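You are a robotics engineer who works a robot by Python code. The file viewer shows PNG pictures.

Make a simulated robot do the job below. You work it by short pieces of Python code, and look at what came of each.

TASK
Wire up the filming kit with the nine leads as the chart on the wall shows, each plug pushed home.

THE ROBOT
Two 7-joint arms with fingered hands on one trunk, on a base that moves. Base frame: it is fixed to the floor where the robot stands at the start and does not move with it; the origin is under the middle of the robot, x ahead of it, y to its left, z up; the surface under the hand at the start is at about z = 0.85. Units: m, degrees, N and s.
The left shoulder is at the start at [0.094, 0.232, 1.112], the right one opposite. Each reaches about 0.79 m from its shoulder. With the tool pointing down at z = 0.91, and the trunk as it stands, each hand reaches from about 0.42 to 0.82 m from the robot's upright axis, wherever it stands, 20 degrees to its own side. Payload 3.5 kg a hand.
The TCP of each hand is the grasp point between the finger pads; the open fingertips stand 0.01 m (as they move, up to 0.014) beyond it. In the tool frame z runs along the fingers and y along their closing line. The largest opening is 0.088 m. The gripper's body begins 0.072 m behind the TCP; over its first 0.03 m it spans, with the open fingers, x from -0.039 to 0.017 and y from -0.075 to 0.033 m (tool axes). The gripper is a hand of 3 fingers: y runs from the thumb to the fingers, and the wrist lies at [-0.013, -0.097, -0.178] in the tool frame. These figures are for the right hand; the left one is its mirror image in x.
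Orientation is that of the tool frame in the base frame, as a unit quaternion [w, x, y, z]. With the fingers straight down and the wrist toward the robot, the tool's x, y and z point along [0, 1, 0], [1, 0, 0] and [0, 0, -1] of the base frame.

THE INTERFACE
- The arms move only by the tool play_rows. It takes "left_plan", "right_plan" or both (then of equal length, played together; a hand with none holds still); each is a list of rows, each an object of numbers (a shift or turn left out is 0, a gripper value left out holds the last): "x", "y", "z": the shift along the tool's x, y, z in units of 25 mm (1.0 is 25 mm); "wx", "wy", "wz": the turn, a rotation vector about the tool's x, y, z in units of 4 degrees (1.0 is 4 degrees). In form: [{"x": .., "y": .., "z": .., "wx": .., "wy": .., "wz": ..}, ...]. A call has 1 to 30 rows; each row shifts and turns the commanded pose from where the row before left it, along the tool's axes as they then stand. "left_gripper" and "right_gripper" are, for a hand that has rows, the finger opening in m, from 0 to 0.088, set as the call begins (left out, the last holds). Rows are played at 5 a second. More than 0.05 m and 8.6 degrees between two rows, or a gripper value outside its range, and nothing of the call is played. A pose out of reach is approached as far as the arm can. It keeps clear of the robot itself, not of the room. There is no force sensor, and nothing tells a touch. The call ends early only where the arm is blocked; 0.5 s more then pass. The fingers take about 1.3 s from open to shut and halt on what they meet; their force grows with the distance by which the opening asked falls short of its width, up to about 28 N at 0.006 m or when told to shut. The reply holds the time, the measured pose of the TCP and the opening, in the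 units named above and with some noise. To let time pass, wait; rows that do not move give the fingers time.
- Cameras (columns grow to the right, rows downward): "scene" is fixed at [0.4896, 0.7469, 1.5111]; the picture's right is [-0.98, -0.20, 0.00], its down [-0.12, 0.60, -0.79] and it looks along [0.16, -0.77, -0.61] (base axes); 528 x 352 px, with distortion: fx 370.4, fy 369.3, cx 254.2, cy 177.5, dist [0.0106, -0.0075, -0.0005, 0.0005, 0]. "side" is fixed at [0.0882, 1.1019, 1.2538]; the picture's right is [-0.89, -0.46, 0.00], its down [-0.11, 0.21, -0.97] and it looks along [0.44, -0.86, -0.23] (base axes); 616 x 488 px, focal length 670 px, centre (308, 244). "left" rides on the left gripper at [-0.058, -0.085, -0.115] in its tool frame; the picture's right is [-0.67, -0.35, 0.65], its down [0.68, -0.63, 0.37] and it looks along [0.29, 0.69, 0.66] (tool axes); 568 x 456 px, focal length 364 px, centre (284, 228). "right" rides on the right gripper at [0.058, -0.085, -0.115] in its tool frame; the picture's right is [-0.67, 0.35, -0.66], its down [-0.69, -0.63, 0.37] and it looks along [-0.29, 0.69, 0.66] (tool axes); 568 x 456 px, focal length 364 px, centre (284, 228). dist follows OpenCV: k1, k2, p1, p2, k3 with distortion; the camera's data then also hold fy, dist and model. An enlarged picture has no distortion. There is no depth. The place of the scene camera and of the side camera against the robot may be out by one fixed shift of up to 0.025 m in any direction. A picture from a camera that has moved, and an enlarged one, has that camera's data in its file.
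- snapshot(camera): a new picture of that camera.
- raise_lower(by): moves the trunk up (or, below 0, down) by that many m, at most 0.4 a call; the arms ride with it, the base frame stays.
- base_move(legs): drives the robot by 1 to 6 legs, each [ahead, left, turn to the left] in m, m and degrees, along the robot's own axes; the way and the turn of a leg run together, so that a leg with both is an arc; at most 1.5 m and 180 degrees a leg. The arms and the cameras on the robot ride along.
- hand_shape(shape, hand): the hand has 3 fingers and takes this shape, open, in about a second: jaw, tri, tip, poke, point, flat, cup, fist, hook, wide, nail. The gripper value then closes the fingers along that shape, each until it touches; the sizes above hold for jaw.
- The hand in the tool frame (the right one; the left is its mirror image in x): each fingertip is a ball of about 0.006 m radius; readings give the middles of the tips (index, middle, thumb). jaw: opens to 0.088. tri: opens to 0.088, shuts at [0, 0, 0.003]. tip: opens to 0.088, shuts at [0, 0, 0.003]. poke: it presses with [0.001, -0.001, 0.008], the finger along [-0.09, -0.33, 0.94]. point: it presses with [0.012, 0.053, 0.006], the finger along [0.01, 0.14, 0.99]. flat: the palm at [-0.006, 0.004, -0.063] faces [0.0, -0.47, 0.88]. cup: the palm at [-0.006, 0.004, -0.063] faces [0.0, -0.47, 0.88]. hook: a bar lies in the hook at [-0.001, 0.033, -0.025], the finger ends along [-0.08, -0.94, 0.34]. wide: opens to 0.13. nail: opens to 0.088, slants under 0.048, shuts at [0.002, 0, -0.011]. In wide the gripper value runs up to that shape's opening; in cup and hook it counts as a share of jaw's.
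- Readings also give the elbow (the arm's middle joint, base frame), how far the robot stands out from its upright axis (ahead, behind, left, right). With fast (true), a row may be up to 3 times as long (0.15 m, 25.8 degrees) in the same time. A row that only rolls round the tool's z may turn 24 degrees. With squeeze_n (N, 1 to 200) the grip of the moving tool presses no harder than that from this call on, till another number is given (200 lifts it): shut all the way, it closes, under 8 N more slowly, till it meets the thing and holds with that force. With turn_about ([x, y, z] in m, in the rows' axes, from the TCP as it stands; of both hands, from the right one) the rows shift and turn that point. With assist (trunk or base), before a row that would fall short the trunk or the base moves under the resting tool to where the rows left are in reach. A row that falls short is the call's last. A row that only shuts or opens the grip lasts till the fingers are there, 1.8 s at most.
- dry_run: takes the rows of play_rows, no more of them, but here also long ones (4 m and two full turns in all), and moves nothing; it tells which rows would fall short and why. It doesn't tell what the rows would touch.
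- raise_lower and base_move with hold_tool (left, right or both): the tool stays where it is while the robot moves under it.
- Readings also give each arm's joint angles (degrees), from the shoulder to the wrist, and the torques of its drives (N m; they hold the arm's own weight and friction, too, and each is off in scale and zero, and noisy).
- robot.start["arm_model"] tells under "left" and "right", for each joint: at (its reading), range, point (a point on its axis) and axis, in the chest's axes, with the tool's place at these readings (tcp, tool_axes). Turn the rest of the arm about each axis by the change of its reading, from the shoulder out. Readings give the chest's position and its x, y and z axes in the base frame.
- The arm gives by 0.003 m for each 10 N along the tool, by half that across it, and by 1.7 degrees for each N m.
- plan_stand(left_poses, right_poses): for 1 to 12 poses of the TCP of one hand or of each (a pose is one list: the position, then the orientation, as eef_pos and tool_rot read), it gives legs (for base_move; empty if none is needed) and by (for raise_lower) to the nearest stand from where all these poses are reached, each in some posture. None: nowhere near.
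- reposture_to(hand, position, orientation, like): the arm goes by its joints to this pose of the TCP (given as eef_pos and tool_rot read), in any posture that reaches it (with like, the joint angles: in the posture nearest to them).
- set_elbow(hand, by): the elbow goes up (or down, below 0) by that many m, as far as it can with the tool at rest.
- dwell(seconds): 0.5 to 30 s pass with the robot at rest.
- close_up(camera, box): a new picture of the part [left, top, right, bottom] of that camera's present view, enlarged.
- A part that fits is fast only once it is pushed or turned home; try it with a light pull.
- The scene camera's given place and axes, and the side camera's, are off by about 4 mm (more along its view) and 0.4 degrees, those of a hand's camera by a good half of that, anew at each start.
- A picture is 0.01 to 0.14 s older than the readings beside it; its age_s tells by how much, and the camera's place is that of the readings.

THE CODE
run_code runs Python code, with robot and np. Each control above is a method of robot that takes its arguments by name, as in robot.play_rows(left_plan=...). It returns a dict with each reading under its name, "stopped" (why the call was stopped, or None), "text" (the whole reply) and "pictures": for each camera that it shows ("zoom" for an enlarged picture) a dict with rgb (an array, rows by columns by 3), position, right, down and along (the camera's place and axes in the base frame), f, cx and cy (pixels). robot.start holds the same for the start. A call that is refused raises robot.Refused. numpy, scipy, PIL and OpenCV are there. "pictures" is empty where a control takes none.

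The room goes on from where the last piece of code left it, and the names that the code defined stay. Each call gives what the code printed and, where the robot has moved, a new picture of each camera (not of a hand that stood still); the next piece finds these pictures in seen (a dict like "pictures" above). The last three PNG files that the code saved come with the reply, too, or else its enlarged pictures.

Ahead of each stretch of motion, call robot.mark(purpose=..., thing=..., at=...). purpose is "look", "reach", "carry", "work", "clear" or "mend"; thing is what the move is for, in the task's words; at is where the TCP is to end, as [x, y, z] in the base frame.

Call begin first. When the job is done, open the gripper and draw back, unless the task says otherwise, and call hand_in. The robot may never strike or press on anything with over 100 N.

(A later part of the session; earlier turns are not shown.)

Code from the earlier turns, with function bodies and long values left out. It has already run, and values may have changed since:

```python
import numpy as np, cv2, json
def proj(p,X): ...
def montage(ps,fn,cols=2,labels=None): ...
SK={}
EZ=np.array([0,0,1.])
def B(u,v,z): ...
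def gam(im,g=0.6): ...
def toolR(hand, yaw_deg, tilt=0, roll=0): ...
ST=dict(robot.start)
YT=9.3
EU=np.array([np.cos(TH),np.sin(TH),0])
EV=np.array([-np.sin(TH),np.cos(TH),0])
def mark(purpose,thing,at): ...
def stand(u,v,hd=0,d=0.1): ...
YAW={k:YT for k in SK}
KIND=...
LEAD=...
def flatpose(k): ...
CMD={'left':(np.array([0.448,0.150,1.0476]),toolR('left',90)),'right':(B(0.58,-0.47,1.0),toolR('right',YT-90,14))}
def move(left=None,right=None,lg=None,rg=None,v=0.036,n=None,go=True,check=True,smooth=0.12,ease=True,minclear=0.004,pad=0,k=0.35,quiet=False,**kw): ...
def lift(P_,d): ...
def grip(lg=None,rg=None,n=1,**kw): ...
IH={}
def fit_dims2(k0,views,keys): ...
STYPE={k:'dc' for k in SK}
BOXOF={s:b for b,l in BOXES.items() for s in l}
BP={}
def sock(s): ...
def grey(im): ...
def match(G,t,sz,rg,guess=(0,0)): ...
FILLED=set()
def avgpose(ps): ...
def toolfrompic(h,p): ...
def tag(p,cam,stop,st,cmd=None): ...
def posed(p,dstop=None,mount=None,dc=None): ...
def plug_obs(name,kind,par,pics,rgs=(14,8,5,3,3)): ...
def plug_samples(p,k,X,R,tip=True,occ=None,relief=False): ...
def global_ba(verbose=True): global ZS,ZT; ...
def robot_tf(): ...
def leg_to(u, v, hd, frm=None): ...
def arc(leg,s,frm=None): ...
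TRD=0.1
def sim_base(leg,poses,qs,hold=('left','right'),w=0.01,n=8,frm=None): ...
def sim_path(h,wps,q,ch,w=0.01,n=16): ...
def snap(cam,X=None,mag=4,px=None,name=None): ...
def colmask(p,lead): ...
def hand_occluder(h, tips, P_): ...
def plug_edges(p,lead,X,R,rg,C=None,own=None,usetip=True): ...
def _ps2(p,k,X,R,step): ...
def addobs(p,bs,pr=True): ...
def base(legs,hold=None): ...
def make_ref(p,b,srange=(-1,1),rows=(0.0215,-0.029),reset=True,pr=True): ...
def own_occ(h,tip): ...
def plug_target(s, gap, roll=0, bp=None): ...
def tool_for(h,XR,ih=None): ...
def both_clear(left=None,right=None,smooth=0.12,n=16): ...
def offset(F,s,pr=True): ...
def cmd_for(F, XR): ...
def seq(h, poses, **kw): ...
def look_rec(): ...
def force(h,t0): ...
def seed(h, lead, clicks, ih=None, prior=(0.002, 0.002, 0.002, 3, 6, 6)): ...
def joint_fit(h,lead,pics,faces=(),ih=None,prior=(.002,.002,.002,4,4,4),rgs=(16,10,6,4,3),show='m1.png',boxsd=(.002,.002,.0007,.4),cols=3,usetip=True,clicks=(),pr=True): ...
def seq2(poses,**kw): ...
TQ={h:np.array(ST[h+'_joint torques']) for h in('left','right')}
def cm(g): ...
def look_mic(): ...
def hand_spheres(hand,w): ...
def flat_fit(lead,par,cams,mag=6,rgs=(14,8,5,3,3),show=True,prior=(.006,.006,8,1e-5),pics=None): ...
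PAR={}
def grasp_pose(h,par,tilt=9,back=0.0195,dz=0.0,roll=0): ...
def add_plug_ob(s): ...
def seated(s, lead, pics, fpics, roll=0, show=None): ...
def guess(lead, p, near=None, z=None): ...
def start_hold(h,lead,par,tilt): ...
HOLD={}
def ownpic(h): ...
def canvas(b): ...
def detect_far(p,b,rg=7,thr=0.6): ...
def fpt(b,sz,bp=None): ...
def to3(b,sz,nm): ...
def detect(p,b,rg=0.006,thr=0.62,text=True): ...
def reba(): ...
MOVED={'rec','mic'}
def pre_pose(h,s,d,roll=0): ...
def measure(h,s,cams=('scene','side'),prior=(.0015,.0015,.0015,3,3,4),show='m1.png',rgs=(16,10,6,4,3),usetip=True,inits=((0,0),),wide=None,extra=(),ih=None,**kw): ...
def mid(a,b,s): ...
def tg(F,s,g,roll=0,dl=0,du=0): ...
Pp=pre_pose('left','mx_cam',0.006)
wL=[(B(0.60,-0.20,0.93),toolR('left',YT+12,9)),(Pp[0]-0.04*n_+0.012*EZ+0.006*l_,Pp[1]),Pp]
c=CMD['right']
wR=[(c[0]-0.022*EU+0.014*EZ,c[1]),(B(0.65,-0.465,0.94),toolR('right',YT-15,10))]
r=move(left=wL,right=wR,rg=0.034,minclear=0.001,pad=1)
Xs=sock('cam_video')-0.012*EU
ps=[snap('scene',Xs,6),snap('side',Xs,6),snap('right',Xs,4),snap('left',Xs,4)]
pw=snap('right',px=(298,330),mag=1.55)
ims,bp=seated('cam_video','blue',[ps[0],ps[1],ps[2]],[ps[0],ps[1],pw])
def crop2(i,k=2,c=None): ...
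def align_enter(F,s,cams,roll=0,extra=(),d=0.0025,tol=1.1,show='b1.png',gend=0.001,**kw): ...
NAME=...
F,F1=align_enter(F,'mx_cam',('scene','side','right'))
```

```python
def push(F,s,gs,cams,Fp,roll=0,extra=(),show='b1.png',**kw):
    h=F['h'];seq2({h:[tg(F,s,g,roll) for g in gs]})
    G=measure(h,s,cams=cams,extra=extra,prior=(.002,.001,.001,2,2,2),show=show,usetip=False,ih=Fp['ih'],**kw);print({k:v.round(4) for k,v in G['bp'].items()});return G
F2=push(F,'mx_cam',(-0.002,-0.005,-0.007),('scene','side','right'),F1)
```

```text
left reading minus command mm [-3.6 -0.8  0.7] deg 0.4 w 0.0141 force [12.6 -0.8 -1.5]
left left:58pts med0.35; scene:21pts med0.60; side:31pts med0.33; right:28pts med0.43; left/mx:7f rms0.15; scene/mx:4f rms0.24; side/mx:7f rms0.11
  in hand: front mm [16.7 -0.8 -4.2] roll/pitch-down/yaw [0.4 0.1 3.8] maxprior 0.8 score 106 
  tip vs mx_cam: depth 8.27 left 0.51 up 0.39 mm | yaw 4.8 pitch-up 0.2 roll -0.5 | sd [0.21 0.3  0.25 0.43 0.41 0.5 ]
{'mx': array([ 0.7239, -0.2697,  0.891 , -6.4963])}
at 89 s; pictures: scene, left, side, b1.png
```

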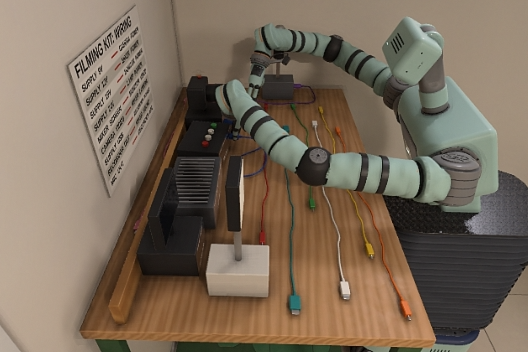

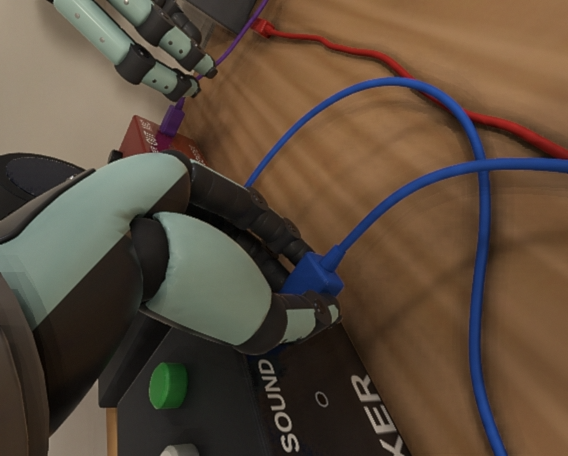

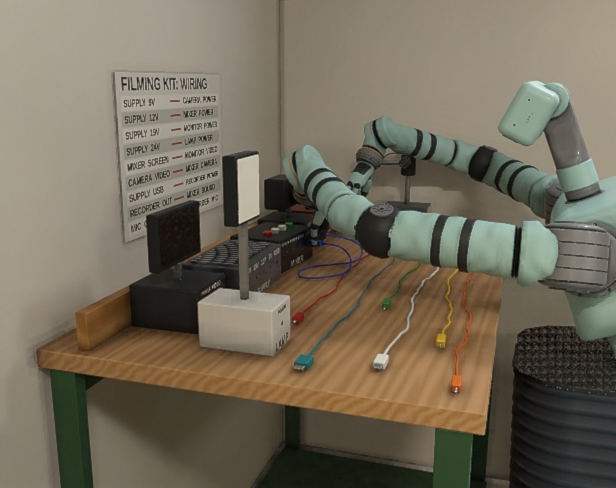

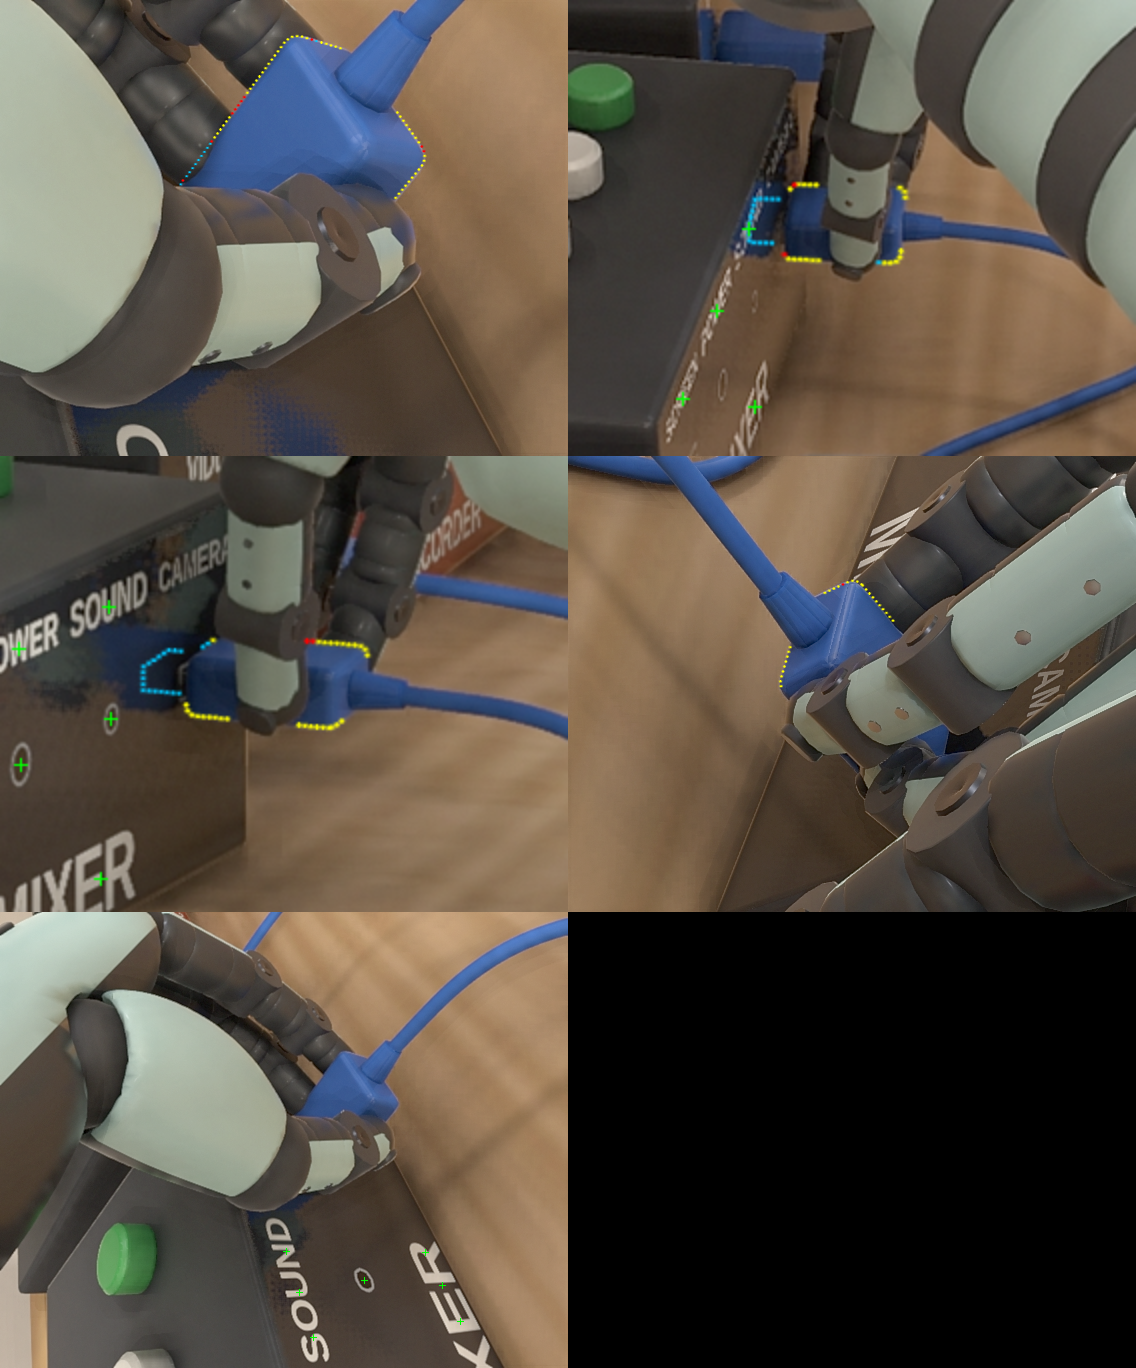

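```python
seq2({'left':[tg(F,'mx_cam',-0.0075,0,0.0012),tg(F,'mx_cam',-0.0085,0,0.0022)]})
F3=measure('left','mx_cam',cams=('scene','side','right'),prior=(.002,.001,.001,2,2,2),show='b1.png',usetip=False,ih=F2['ih']);print(F3['bp'],ST['left_fingertips'])
```

```text
left reading minus command mm [-3.8 -0.3  1.2] deg 0.29 w 0.0141 force [12.8  1.5 -0.9]
left left:59pts med0.58; scene:20pts med0.44; side:30pts med0.38; right:26pts med0.21; left/mx:7f rms0.14; scene/mx:4f rms0.32; side/mx:7f rms0.17
  in hand: front mm [17.3 -2.1 -3.7] roll/pitch-down/yaw [ 0.8  0.3 -0.4] maxprior 0.9 score 103 
  tip vs mx_cam: depth 9.28 left 0.52 up 0.73 mm | yaw 0.3 pitch-up 0.2 roll -0.1 | sd [0.22 0.29 0.25 0.42 0.4  0.49]
{'mx': array([ 0.7241, -0.2703,  0.8911, -6.2044])} [[-0.0069, 0.0149, 0.0043], [0.009, 0.0152, 0.0033], [-0.0012, -0.0123, 0.0027]]
at 90 s; pictures: scene, side, b1.png
```

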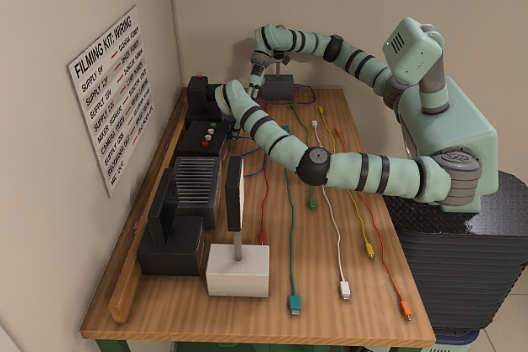

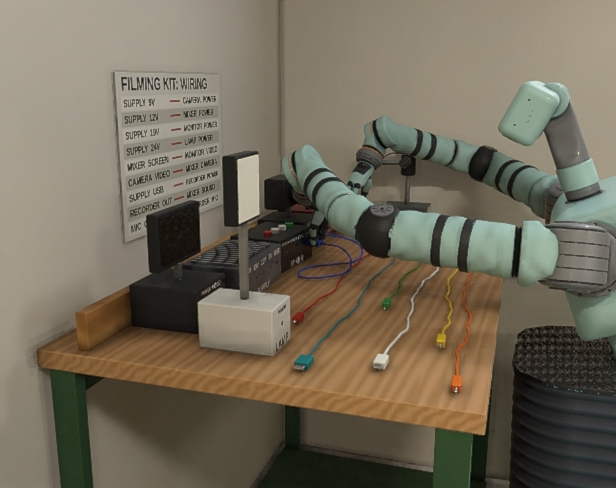

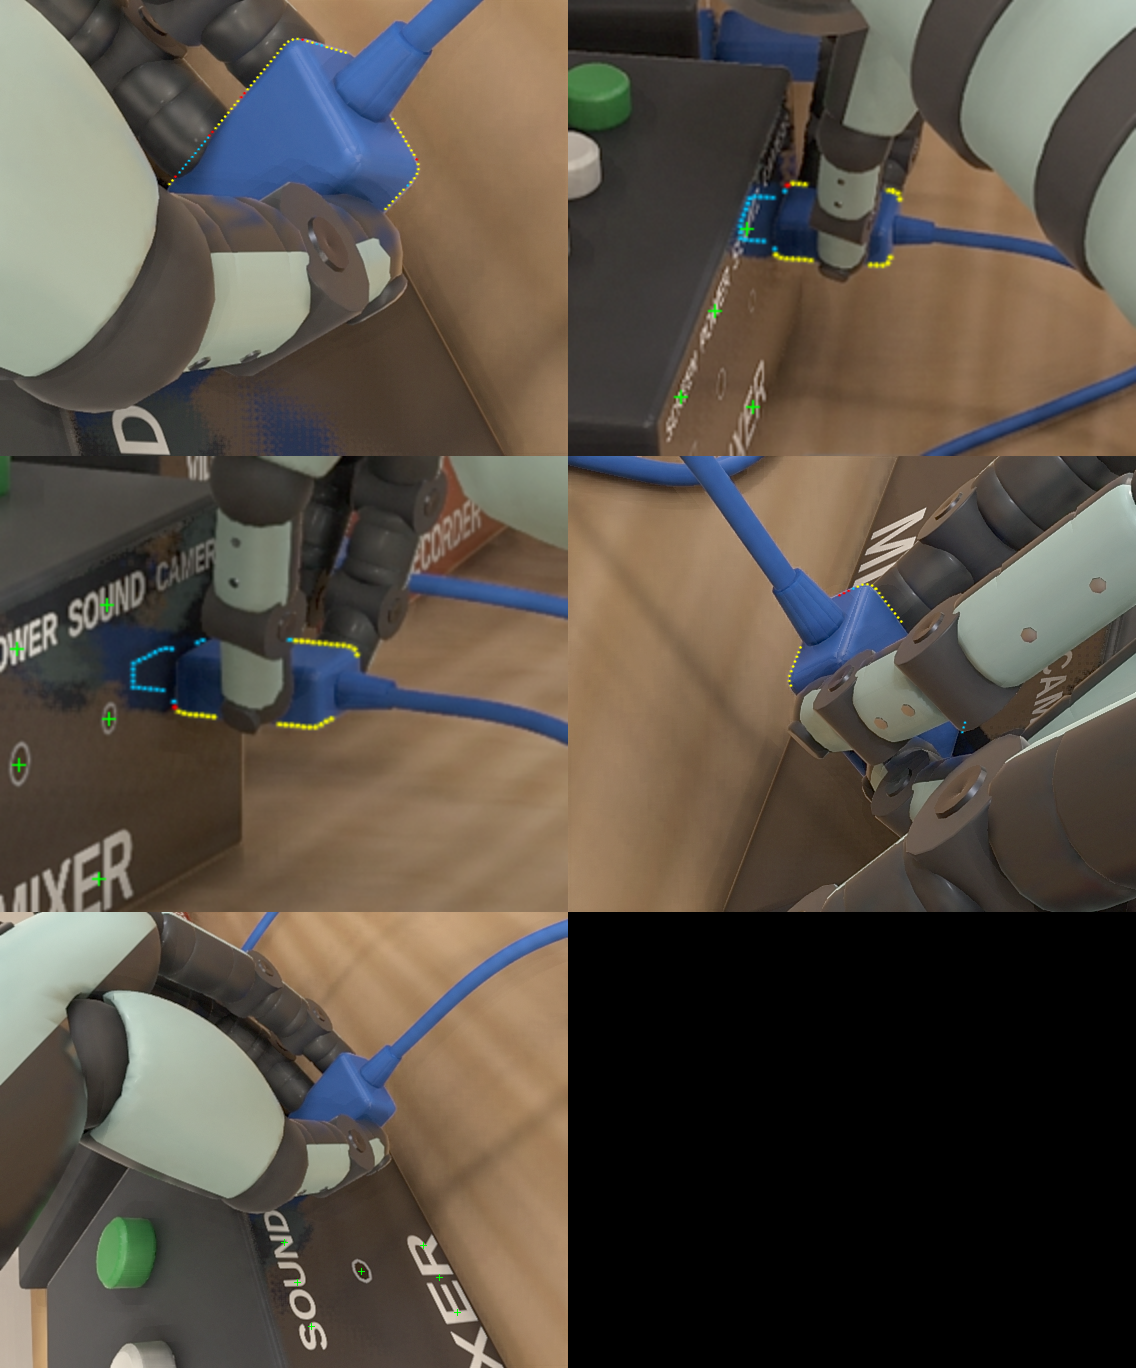

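```python
mark('work','light pull on blue plug in MIXER CAMERA',tg(F,'mx_cam',0.002)[0])
seq2({'left':[tg(F,'mx_cam',g,0,dl) for g,dl in ((-0.005,0.0015),(-0.001,0.0008),(0.0015,0.0005))]})
F4=measure('left','mx_cam',cams=('scene','side','right'),prior=(.003,.001,.001,2,2,2),show='b1.png',usetip=False,ih=F3['ih']);print(F4['bp'],ST['left_fingertips'])
```

```text
left reading minus command mm [1.6 0.7 1. ] deg 0.29 w 0.0139 force [-4.2  1.  -1.1]
left left:57pts med0.51; scene:21pts med0.69; side:29pts med0.33; right:13pts med0.44; left/mx:7f rms0.12; scene/mx:4f rms0.30; side/mx:6f rms0.15
  in hand: front mm [20.9 -3.2 -2.8] roll/pitch-down/yaw [ 2.  -0.7 -5.3] maxprior 0.9 score 88 
  tip vs mx_cam: depth 8.44 left -0.33 up 0.55 mm | yaw -4.2 pitch-up 1.3 roll 1.2 | sd [0.23 0.31 0.28 0.48 0.46 0.55]
{'mx': array([ 0.7245, -0.2706,  0.891 , -6.1366])} [[-0.0047, 0.0148, 0.0029], [0.0092, 0.0155, 0.0028], [0.0027, -0.0131, 0.0032]]
at 91 s; pictures: scene, left, side, b1.png
```

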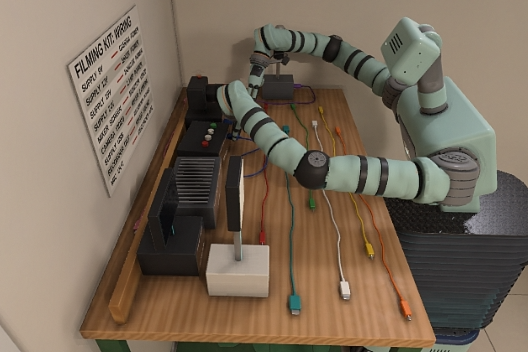

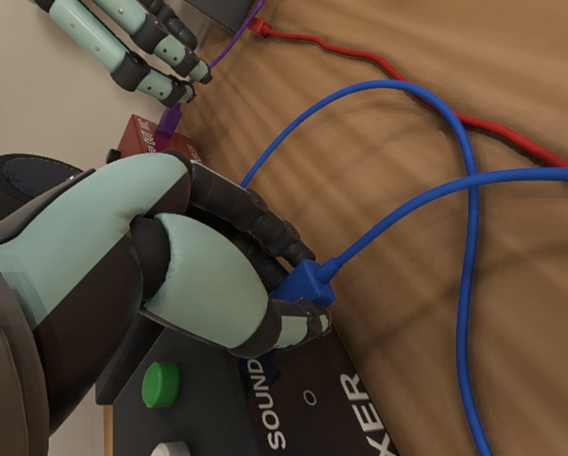

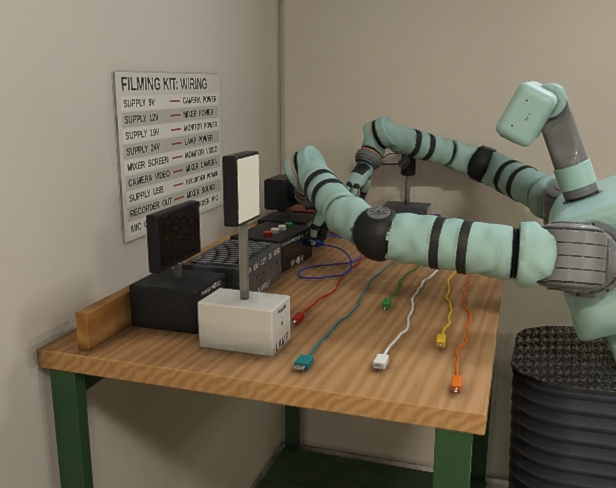

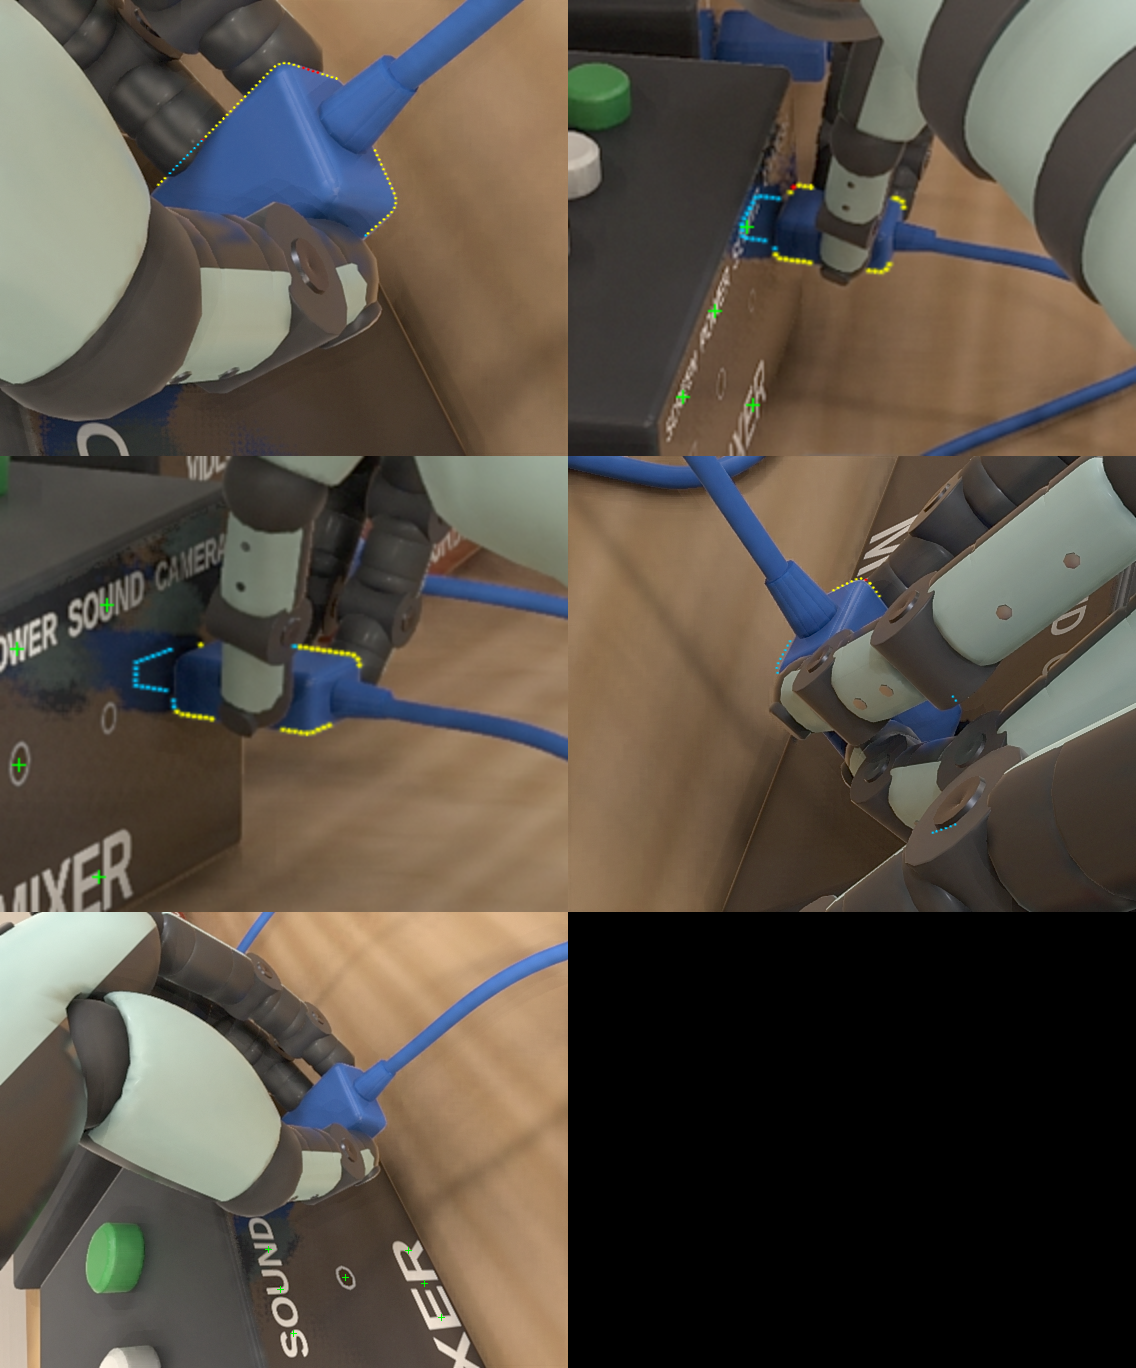

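```python
mark('work','blue lead plug into MIXER CAMERA',tg(F,'mx_cam',-0.002)[0])
seq2({'left':[tg(F,'mx_cam',g,0,dl) for g,dl in ((-0.003,0.0006),(-0.007,0.0017),(-0.009,0.0023))]})
F5=measure('left','mx_cam',cams=('scene','side','right'),prior=(.003,.001,.001,2,2,2),show=None,usetip=False,ih=F3['ih']);print(F5['bp'])
mark('clear','blue lead plug in MIXER CAMERA',tg(F,'mx_cam',-0.002)[0])
seq2({'left':[tg(F,'mx_cam',g,0,dl) for g,dl in ((-0.0055,0.001),(-0.0025,-0.0001))]})
F6=measure('left','mx_cam',cams=('scene','side','right'),prior=(.003,.001,.001,2,2,2),show=None,usetip=False,ih=F3['ih']);print(F6['bp'])
if F6['off'][0]>8.8:
    grip(lg=0.034);HOLD['left']=None;FILLED.add('mx_cam');MOVED.add('mx');BP['mx']=F6['bp']['mx'].copy()
    Xs=sock('mx_cam')-0.012*EU
    ps=[snap('scene',Xs,6),snap('side',Xs,6),ownpic('left')];pw=snap('left',px=(270,330),mag=1.55)
    ims,bp=seated('mx_cam','blue',ps,[ps[0],ps[1],pw])
    montage([crop2(gam(ps[0]['rgb']),4),crop2(gam(ps[1]['rgb']),3),ims[2],crop2(ims[1],3)],'b2.png',2)
```

```text
left reading minus command mm [-4.5  0.5  0.9] deg 0.28 w 0.0143 force [12.6  0.4 -1.4]
left left:62pts med0.38; scene:21pts med0.46; side:32pts med0.32; right:25pts med0.18; left/mx:7f rms0.12; scene/mx:4f rms0.28; side/mx:7f rms0.14
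  in hand: front mm [17.5 -2.1 -3.7] roll/pitch-down/yaw [ 1.5  0.3 -1.9] maxprior 0.9 score 115 
  tip vs mx_cam: depth 9.07 left 0.11 up 0.50 mm | yaw -1.2 pitch-up 0.2 roll 0.6 | sd [0.21 0.26 0.23 0.39 0.36 0.47]
{'mx': array([ 0.7247, -0.2701,  0.8908, -6.1338])}
left reading minus command mm [-0.4  0.6  0.3] deg 0.17 w 0.0144 force [ 0.3 -0.8 -2.3]
left left:54pts med0.66; scene:22pts med0.54; side:31pts med0.28; right:18pts med0.27; left/mx:7f rms0.10; scene/mx:4f rms0.33; side/mx:7f rms0.14
  in hand: front mm [19.6 -1.8 -3.3] roll/pitch-down/yaw [ 1.6 -0.4 -1.5] maxprior 0.9 score 97 
  tip vs mx_cam: depth 9.22 left 0.14 up 0.47 mm | yaw -0.4 pitch-up 1.0 roll 0.8 | sd [0.22 0.3  0.24 0.44 0.4  0.54]
{'mx': array([ 0.724 , -0.2704,  0.8908, -6.1494])}
left w 0.0346 [[-0.0045, 0.0229, 0.0039], [0.0091, 0.0227, 0.0025], [0.0004, -0.0241, 0.0021]] at [ 0.6984 -0.3239  0.8938] vs cmd mm [-0.5 -0.1  0.1]
mx_cam/blue: gap -0.13 +- 0.24 mm, roll 1, pts [18, 28, 67] face [4, 7, 5] box [ 0.7241 -0.2704  0.8908 -6.1356]
at 93 s; pictures: scene, left, side, b2.png
```

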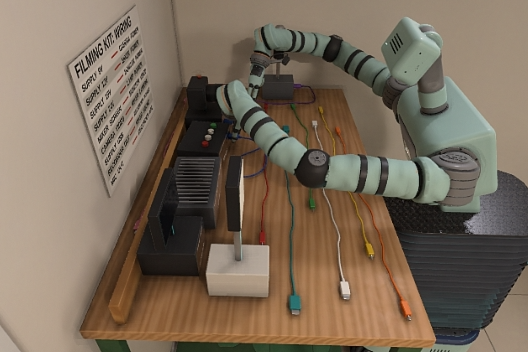

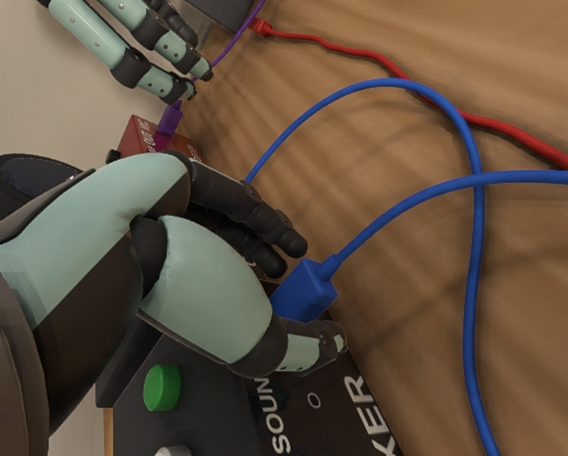

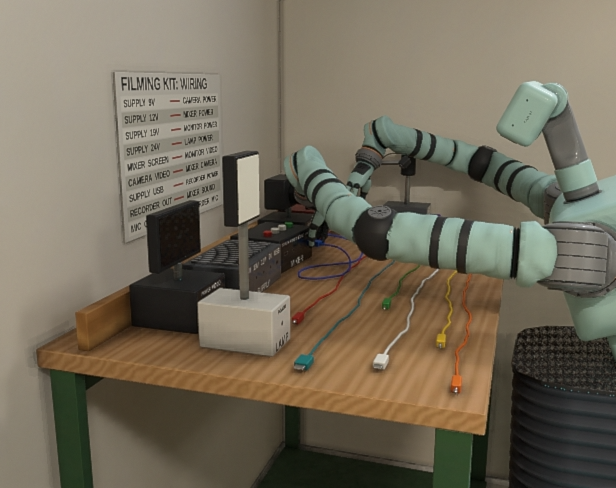

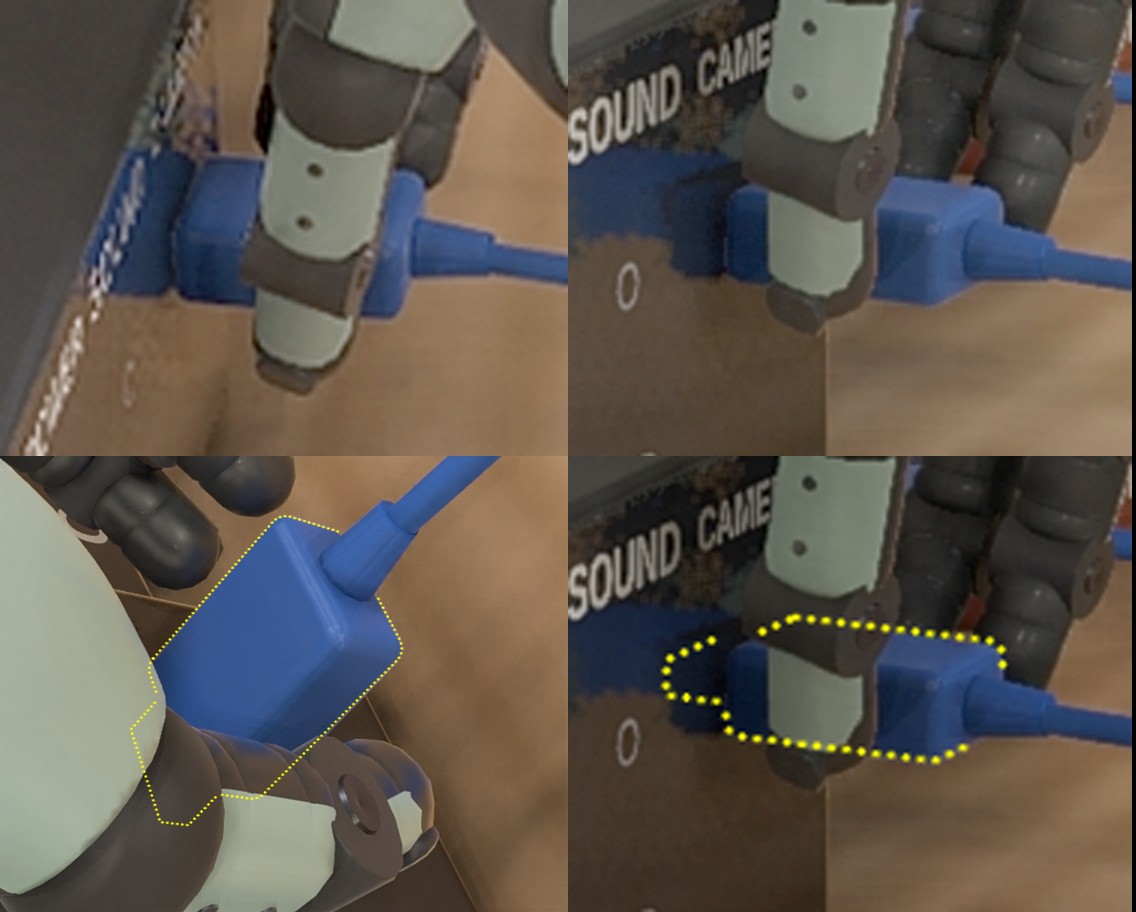

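```python
add_plug_ob('mx_cam')
def resock():
    for s in SK: SK[s]=sock(s);YAW[s]=BP[BOXOF[s]][3]+YT
print(YAW['mx_cam'],BP['mx']);resock();print(YAW['mx_cam'])
PAR['redR']=np.array([0.6056,-0.617,-90.])
def ih_nom(h,lead,par,tilt=9,back=0.0205):
    X,R=flatpose(KIND[LEAD[lead]])(list(par)+[0]);x,Rt=grasp_pose(h,par,tilt,back);return Rt.T@(X-x),Rt.T@R
GL=grasp_pose('left',PAR['redL'],9,0.0205);GR=grasp_pose('right',PAR['redR'],9,0.0205)
SL=tool_for('left',plug_target('su_9',0),ih_nom('left','red',PAR['redL']));SR=tool_for('right',plug_target('cam_power',0),ih_nom('right','red',PAR['redR']))
cl,cr=CMD['left'],CMD['right']
outL=(cl[0]-0.045*EU+0.05*EZ,cl[1])
q0={h:np.array(ST[h+'_joint angles']) for h in CMD}
for st in [(0.030,-0.242,-2.4),(0.03,-0.19,0),(0.03,-0.15,0),(0.025,-0.2,5)]:
    print('STAND',st);ch=stand(*st,TRD)
    qa=sim_path('left',[cl,outL,(B(0.6,-0.12,0.95),toolR('left',YT+45,9)),lift(GL,0.05),GL],q0['left'],ch,0.026)
    sim_path('left',[GL,lift(GL,0.06),(B(0.63,-0.06,0.93),toolR('left',YT+30,9)),(SL[0]-0.04*EU,SL[1]),SL],qa,ch,0.01)
    qa=sim_path('right',[cr,lift(GR,0.05),GR],q0['right'],ch,0.026)
    sim_path('right',[GR,(GR[0]+0.04*EV+0.05*EZ,GR[1]),(B(0.65,-0.5,0.93),toolR('right',YT-30,9)),(SR[0]-0.04*EU,SR[1]),SR],qa,ch,0.01)
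```

```text
2.7945851336737517 [ 0.724  -0.2704  0.8908 -6.1494]
3.150614866137624
STAND (0.03, -0.242, -2.4)
  left: hand (0.0001, 'plug_mx_cam', 12, 0) arm (0.0732, 'table', 1, 0) joint margin (22, 4, 16) ikerr 0.0001 end [ 98.  96. -69. 122.  92. -85.  81.] sw -83
  left: hand (0.0034, 'supply', 0, 16) arm (0.0557, 'panel', 9, 16) joint margin (22, 4, 0) ikerr 0.0000 end [101.  60. -56.  72. 138. -89. -28.] sw -101
  right: hand (0.0544, 'plug_cam_video', 0, 0) arm (-0.0232, 'sidewall', 5, 16) joint margin (24, 5, 0) ikerr 0.0002 end [105.  95. -78. 116.  91. -76.  70.] sw 82
  right: hand (0.0013, 'plug_cam_video', 14, 15) arm (-0.0232, 'sidewall', 5, 0) joint margin (14, 5, 16) ikerr 0.0002 end [107.  53. -63.  51. 150. -99. -43.] sw 99
STAND (0.03, -0.19, 0)
  left: hand (0.0001, 'plug_mx_cam', 12, 0) arm (0.084, 'table', 1, 1) joint margin (22, 4, 0) ikerr 0.0001 end [108.  84. -77. 121.  93. -91.  91.] sw -81
  left: hand (0.0034, 'supply', 0, 16) arm (0.0468, 'panel', 9, 16) joint margin (23, 4, 0) ikerr 0.0000 end [105.  49. -58.  68. 134. -88. -25.] sw -100
  right: hand (0.0544, 'plug_cam_video', 0, 0) arm (0.0227, 'sidewall', 5, 16) joint margin (19, 5, 0) ikerr 0.0001 end [ 96. 104. -73. 113.  94. -69.  57.] sw 82
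  right: hand (0.0013, 'plug_cam_video', 14, 15) arm (0.0227, 'sidewall', 5, 0) joint margin (10, 5, 16) ikerr 0.0001 end [ 104.   61.  -62.   50.  154. -103.  -47.] sw 100
STAND (0.03, -0.15, 0)
  left: hand (0.0001, 'plug_mx_cam', 12, 0) arm (0.0912, 'table', 1, 0) joint margin (16, 4, 1) ikerr 0.0145 end [ 140.   75. -114.  120.   91.  -76.   98.] sw -61
  left: hand (0.0034, 'supply', 0, 16) arm (0.0409, 'panel', 9, 16) joint margin (19, 5, 16) ikerr 0.0000 end [118.  48. -80.  66. 145. -73. -33.] sw -80
  right: hand (0.0544, 'plug_cam_video', 0, 0) arm (0.0535, 'michead', 11, 4) joint margin (15, 5, 0) ikerr 0.0001 end [ 92. 107. -71. 108.  96. -64.  47.] sw 82
  right: hand (0.0013, 'plug_cam_video', 14, 15) arm (0.0443, 'michead', 10, 11) joint margin (7, 5, 15) ikerr 0.0001 end [ 104.   62.  -62.   43.  157. -109.  -50.] sw 102
STAND (0.025, -0.2, 5)
  left: hand (0.0001, 'plug_mx_cam', 12, 0) arm (0.0936, 'table', 2, 0) joint margin (15, 5, 2) ikerr 0.0181 end [ 147.   71. -125.  114.   90.  -62.   88.] sw -54
  left: hand (0.0034, 'supply', 0, 16) arm (0.0617, 'panel', 10, 16) joint margin (10, 5, 16) ikerr 0.0000 end [120.  43. -85.  56. 154. -77. -41.] sw -77
  right: hand (0.0544, 'plug_cam_video', 0, 0) arm (0.026, 'sidewall', 5, 16) joint margin (17, 5, 0) ikerr 0.0001 end [ 90. 112. -70. 115.  94. -66.  57.] sw 80
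  right: hand (0.0013, 'plug_cam_video', 14, 15) arm (0.026, 'sidewall', 5, 0) joint margin (10, 5, 15) ikerr 0.0000 end [ 101.   70.  -61.   57.  154. -100.  -46.] sw 99
at 93 s; pictures: none, as the robot has not moved
```

```python
HL=lift(GL,0.035);HR=lift(GR,0.04)
mark('reach','red lead left plug',GL[0])
r=move(left=[(cl[0]-0.018*EU+0.022*EZ,cl[1]),(cl[0]-0.06*EU+0.06*EZ+0.04*EV,toolR('left',YT+5,9)),(B(0.595,-0.08,0.945),toolR('left',YT+55,9)),HL],lg=0.026,minclear=-0.0005,go=False)
leg=leg_to(0.03,-0.18,-2.4);print(leg)
```

```text
left: hand (-0.0001, 'plug_mx_cam', 12, 1) arm (0.0698, 'table', 1, 0) joint margin (23, 4, 15) ikerr 0.0002 end [104.  96. -67. 120.  99. -90.  79.] sw -86
19 rows; ['every row is in reach']
[-0.0029249884671365017, 0.06161171714839063, 4.440892098500626e-16]
at 93 s; pictures: scene, side
```

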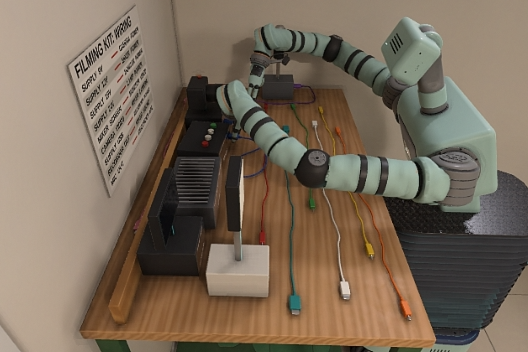

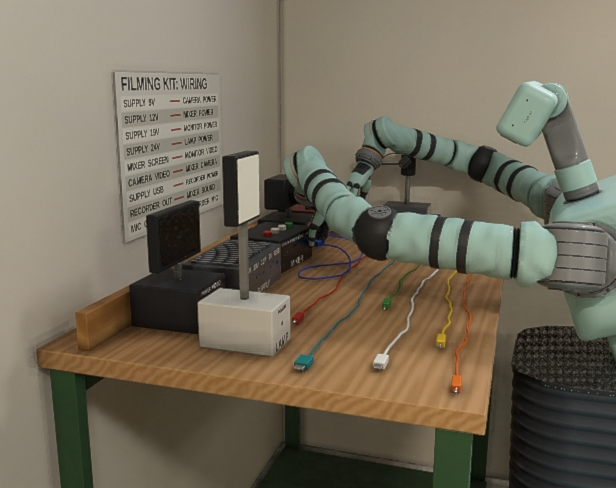

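```python
r=move(left=[(cl[0]-0.018*EU+0.022*EZ,cl[1]),(cl[0]-0.06*EU+0.06*EZ+0.04*EV,toolR('left',YT+5,9)),(B(0.595,-0.08,0.945),toolR('left',YT+55,9)),HL],minclear=0.002)
if r:
    o=sim_base(leg,{h:CMD[h] for h in CMD},{h:ST[h+'_joint angles'] for h in CMD},w=0.034)
    mark('reach','red lead right plug',GR[0])
    base([leg],hold='both')
    r=move(right=[(B(0.62,-0.55,0.925),toolR('right',YT-60,9)),HR],rg=0.028)
    pL,imL=flat_fit('red',PAR['redL'],['left','scene','side'])
    pR,imR=flat_fit('red',PAR['redR'],['right','scene'],prior=(.004,.008,8,1e-5))
    montage([imL[0],imR[0],crop2(imL[2]),crop2(imR[1])],'b2.png',2)
```

```text
left: hand (0.0041, 'plug_mx_cam', 12, 1) arm (0.0698, 'table', 1, 0) joint margin (23, 4, 15) ikerr 0.0002 end [104.  96. -67. 120.  99. -90.  79.] sw -86
19 rows; ['every row is in reach']
left at [0.6067 0.0587 0.8949] err mm [-0.7  1.1 -0.7] deg 0.22 w 0.035 q [102.8, 97.0, -65.7, 120.8, 99.9, -90.4, 79.2] elbow [0.305  0.2533 1.055 ]
 base: left hand (0.0692, 'lamp', 0) arm (0.1001, 'table', 1) margin (23, 4) ikerr 0.0002 [106.  86. -68. 121. 100. -99.  92.] sw -85 end [0.6071 0.058  0.8954]
 base: right hand (0.0526, 'plug_cam_video', 0) arm (0.027, 'michead', 9) margin (19, 5) ikerr 0.0002 [104.  79. -61.  82. 145. -87. -26.] sw 97 end [ 0.6501 -0.4651  0.9399]
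stand [ 0.0292 -0.1818 -2.1   ] stands out [0.659, 0.263, 0.546, 0.523]
left drift mm [-0.4  0.5  0.4] 0.14 [107.6, 86.8, -68.5, 121.9, 100.6, -99.1, 92.3] elbow [0.351  0.288  1.0551]
right drift mm [ 1.  -0.4 -0.9] 0.09 [103.5, 79.0, -59.8, 82.3, 145.5, -88.0, -25.7] elbow [ 0.3432 -0.6541  1.0368]
right: hand (0.0527, 'michead', 49, 9) arm (0.0304, 'sidewall', 5, 15) joint margin (19, 5, 0) ikerr 0.0001 end [102. 101. -71. 108. 101. -76.  54.] sw 87
15 rows; ['every row is in reach']
right at [ 0.6037 -0.5955  0.9014] err mm [-1.9  0.5  0.8] deg 0.45 w 0.0281 q [99.3, 101.3, -66.9, 108.5, 101.1, -76.7, 54.1] elbow [ 0.2437 -0.7014  1.0586]
red [ 0.6084  0.0796 87.5921] [51, 44, 46]
red [  0.6062  -0.6178 -89.5049] [57, 14]
at 104 s; pictures: scene, right, left, side, b2.png
```

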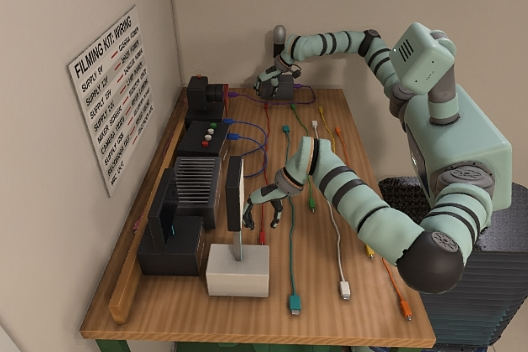

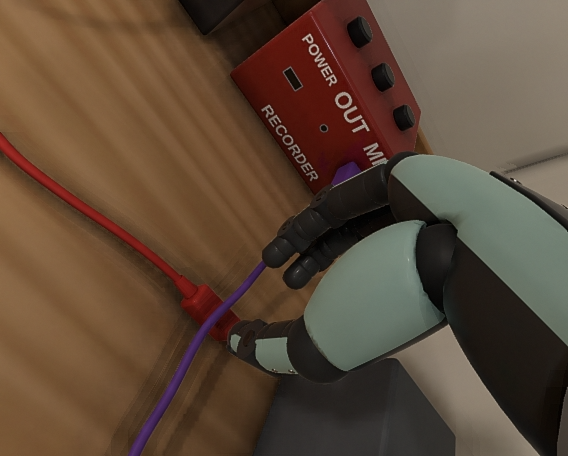

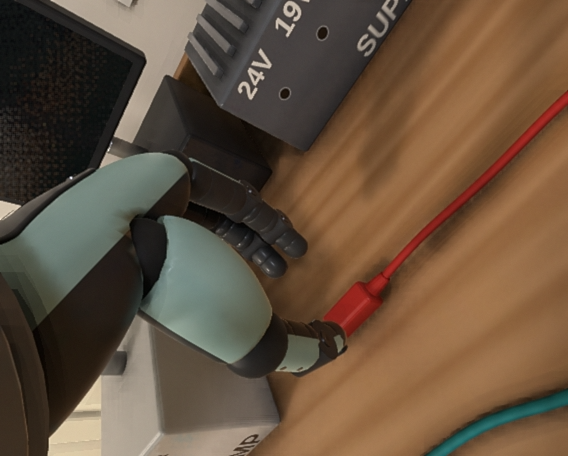

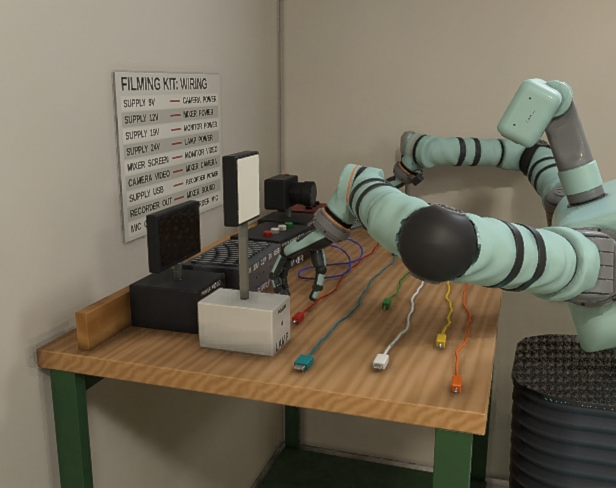

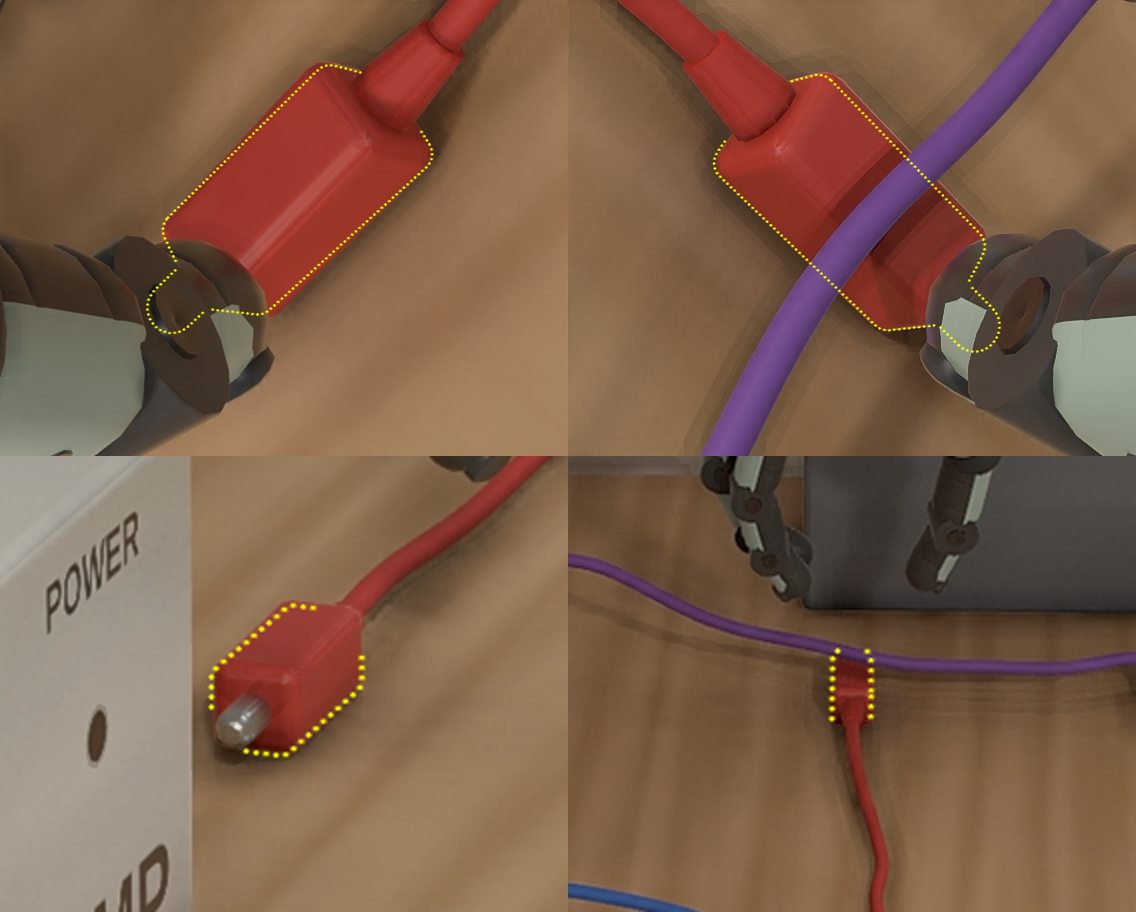

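```python
pr=posed(snap('right',B(0.606,-0.6,0.865),2));ps=posed(snap('scene',B(0.606,-0.6,0.865),6))
def curve3d(lead,pa,pb,us,vr,zr):
    Ma,Mb=[cv2.GaussianBlur(colmask(p,lead).astype(np.float32),(0,0),1.5) for p in(pa,pb)];out=[]
    V,Z=np.meshgrid(np.arange(*vr,0.0005),np.arange(*zr,0.0005))
    for u in us:
        X=B(0,0,0)+u*EU+V.reshape(-1,1)*EV+Z.reshape(-1,1)*EZ;sc=1
        for p,M in((pa,Ma),(pb,Mb)):
            uv=proj(p,X);sc=sc*ndi.map_coordinates(M,[uv[:,1],uv[:,0]],order=1)
        w=sc**3;out.append((round(u,3),round(float(V.ravel()@w/w.sum()),4),round(float(Z.ravel()@w/w.sum()),4),round(float(sc.max()),2)))
    return out
import scipy.ndimage as ndi
print(curve3d('purple',pr,ps,(0.58,0.595,0.606,0.62,0.63),(-0.64,-0.55),(0.852,0.90)))
```

```text
[(0.58, -0.5988, 0.8672, 0.9), (0.595, -0.5983, 0.8688, 0.84), (0.606, -0.6, 0.8704, 0.82), (0.62, -0.6025, 0.8725, 0.8), (0.63, -0.6035, 0.8739, 0.8)]
at 104 s; pictures: 633_zoom.png, 634_zoom.png
```

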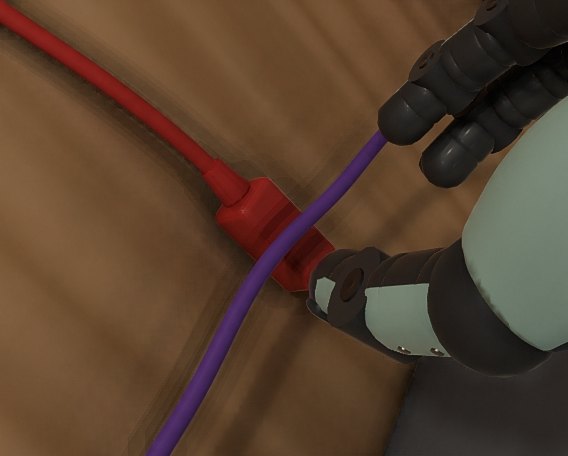

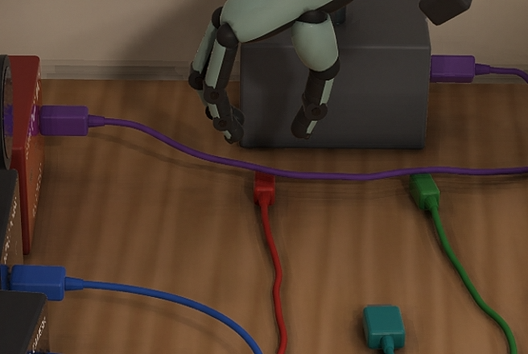

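```python
XL=flatpose(KIND['dc'])(list(pL)+[0]);XR_=flatpose(KIND['dc'])(list(pR)+[0])
vl=[posed(snap(c,XL[0]-0.014*XL[1][:,0],m)) for c,m in(('left',4.5),('side',6))];vr=posed(snap('right',XR_[0]-0.014*XR_[1][:,0],4.5))
k,ims=fit_dims2(KIND['dc'],[(vl[0],pL),(vl[1],pL),(vr,pR)],['L','W','H','r'])
montage([ims[0],crop2(ims[1],3),ims[2]],'b2.png',2)
```

```text
{'L': 29.07, 'W': 12.14, 'H': 12.63, 'r': 1.83} [[607.2, 79.0, 91.4], [608.2, 78.2, 88.2], [606.1, -617.3, -90.3]] 0.6667081720179393
at 104 s; pictures: b2.png
```

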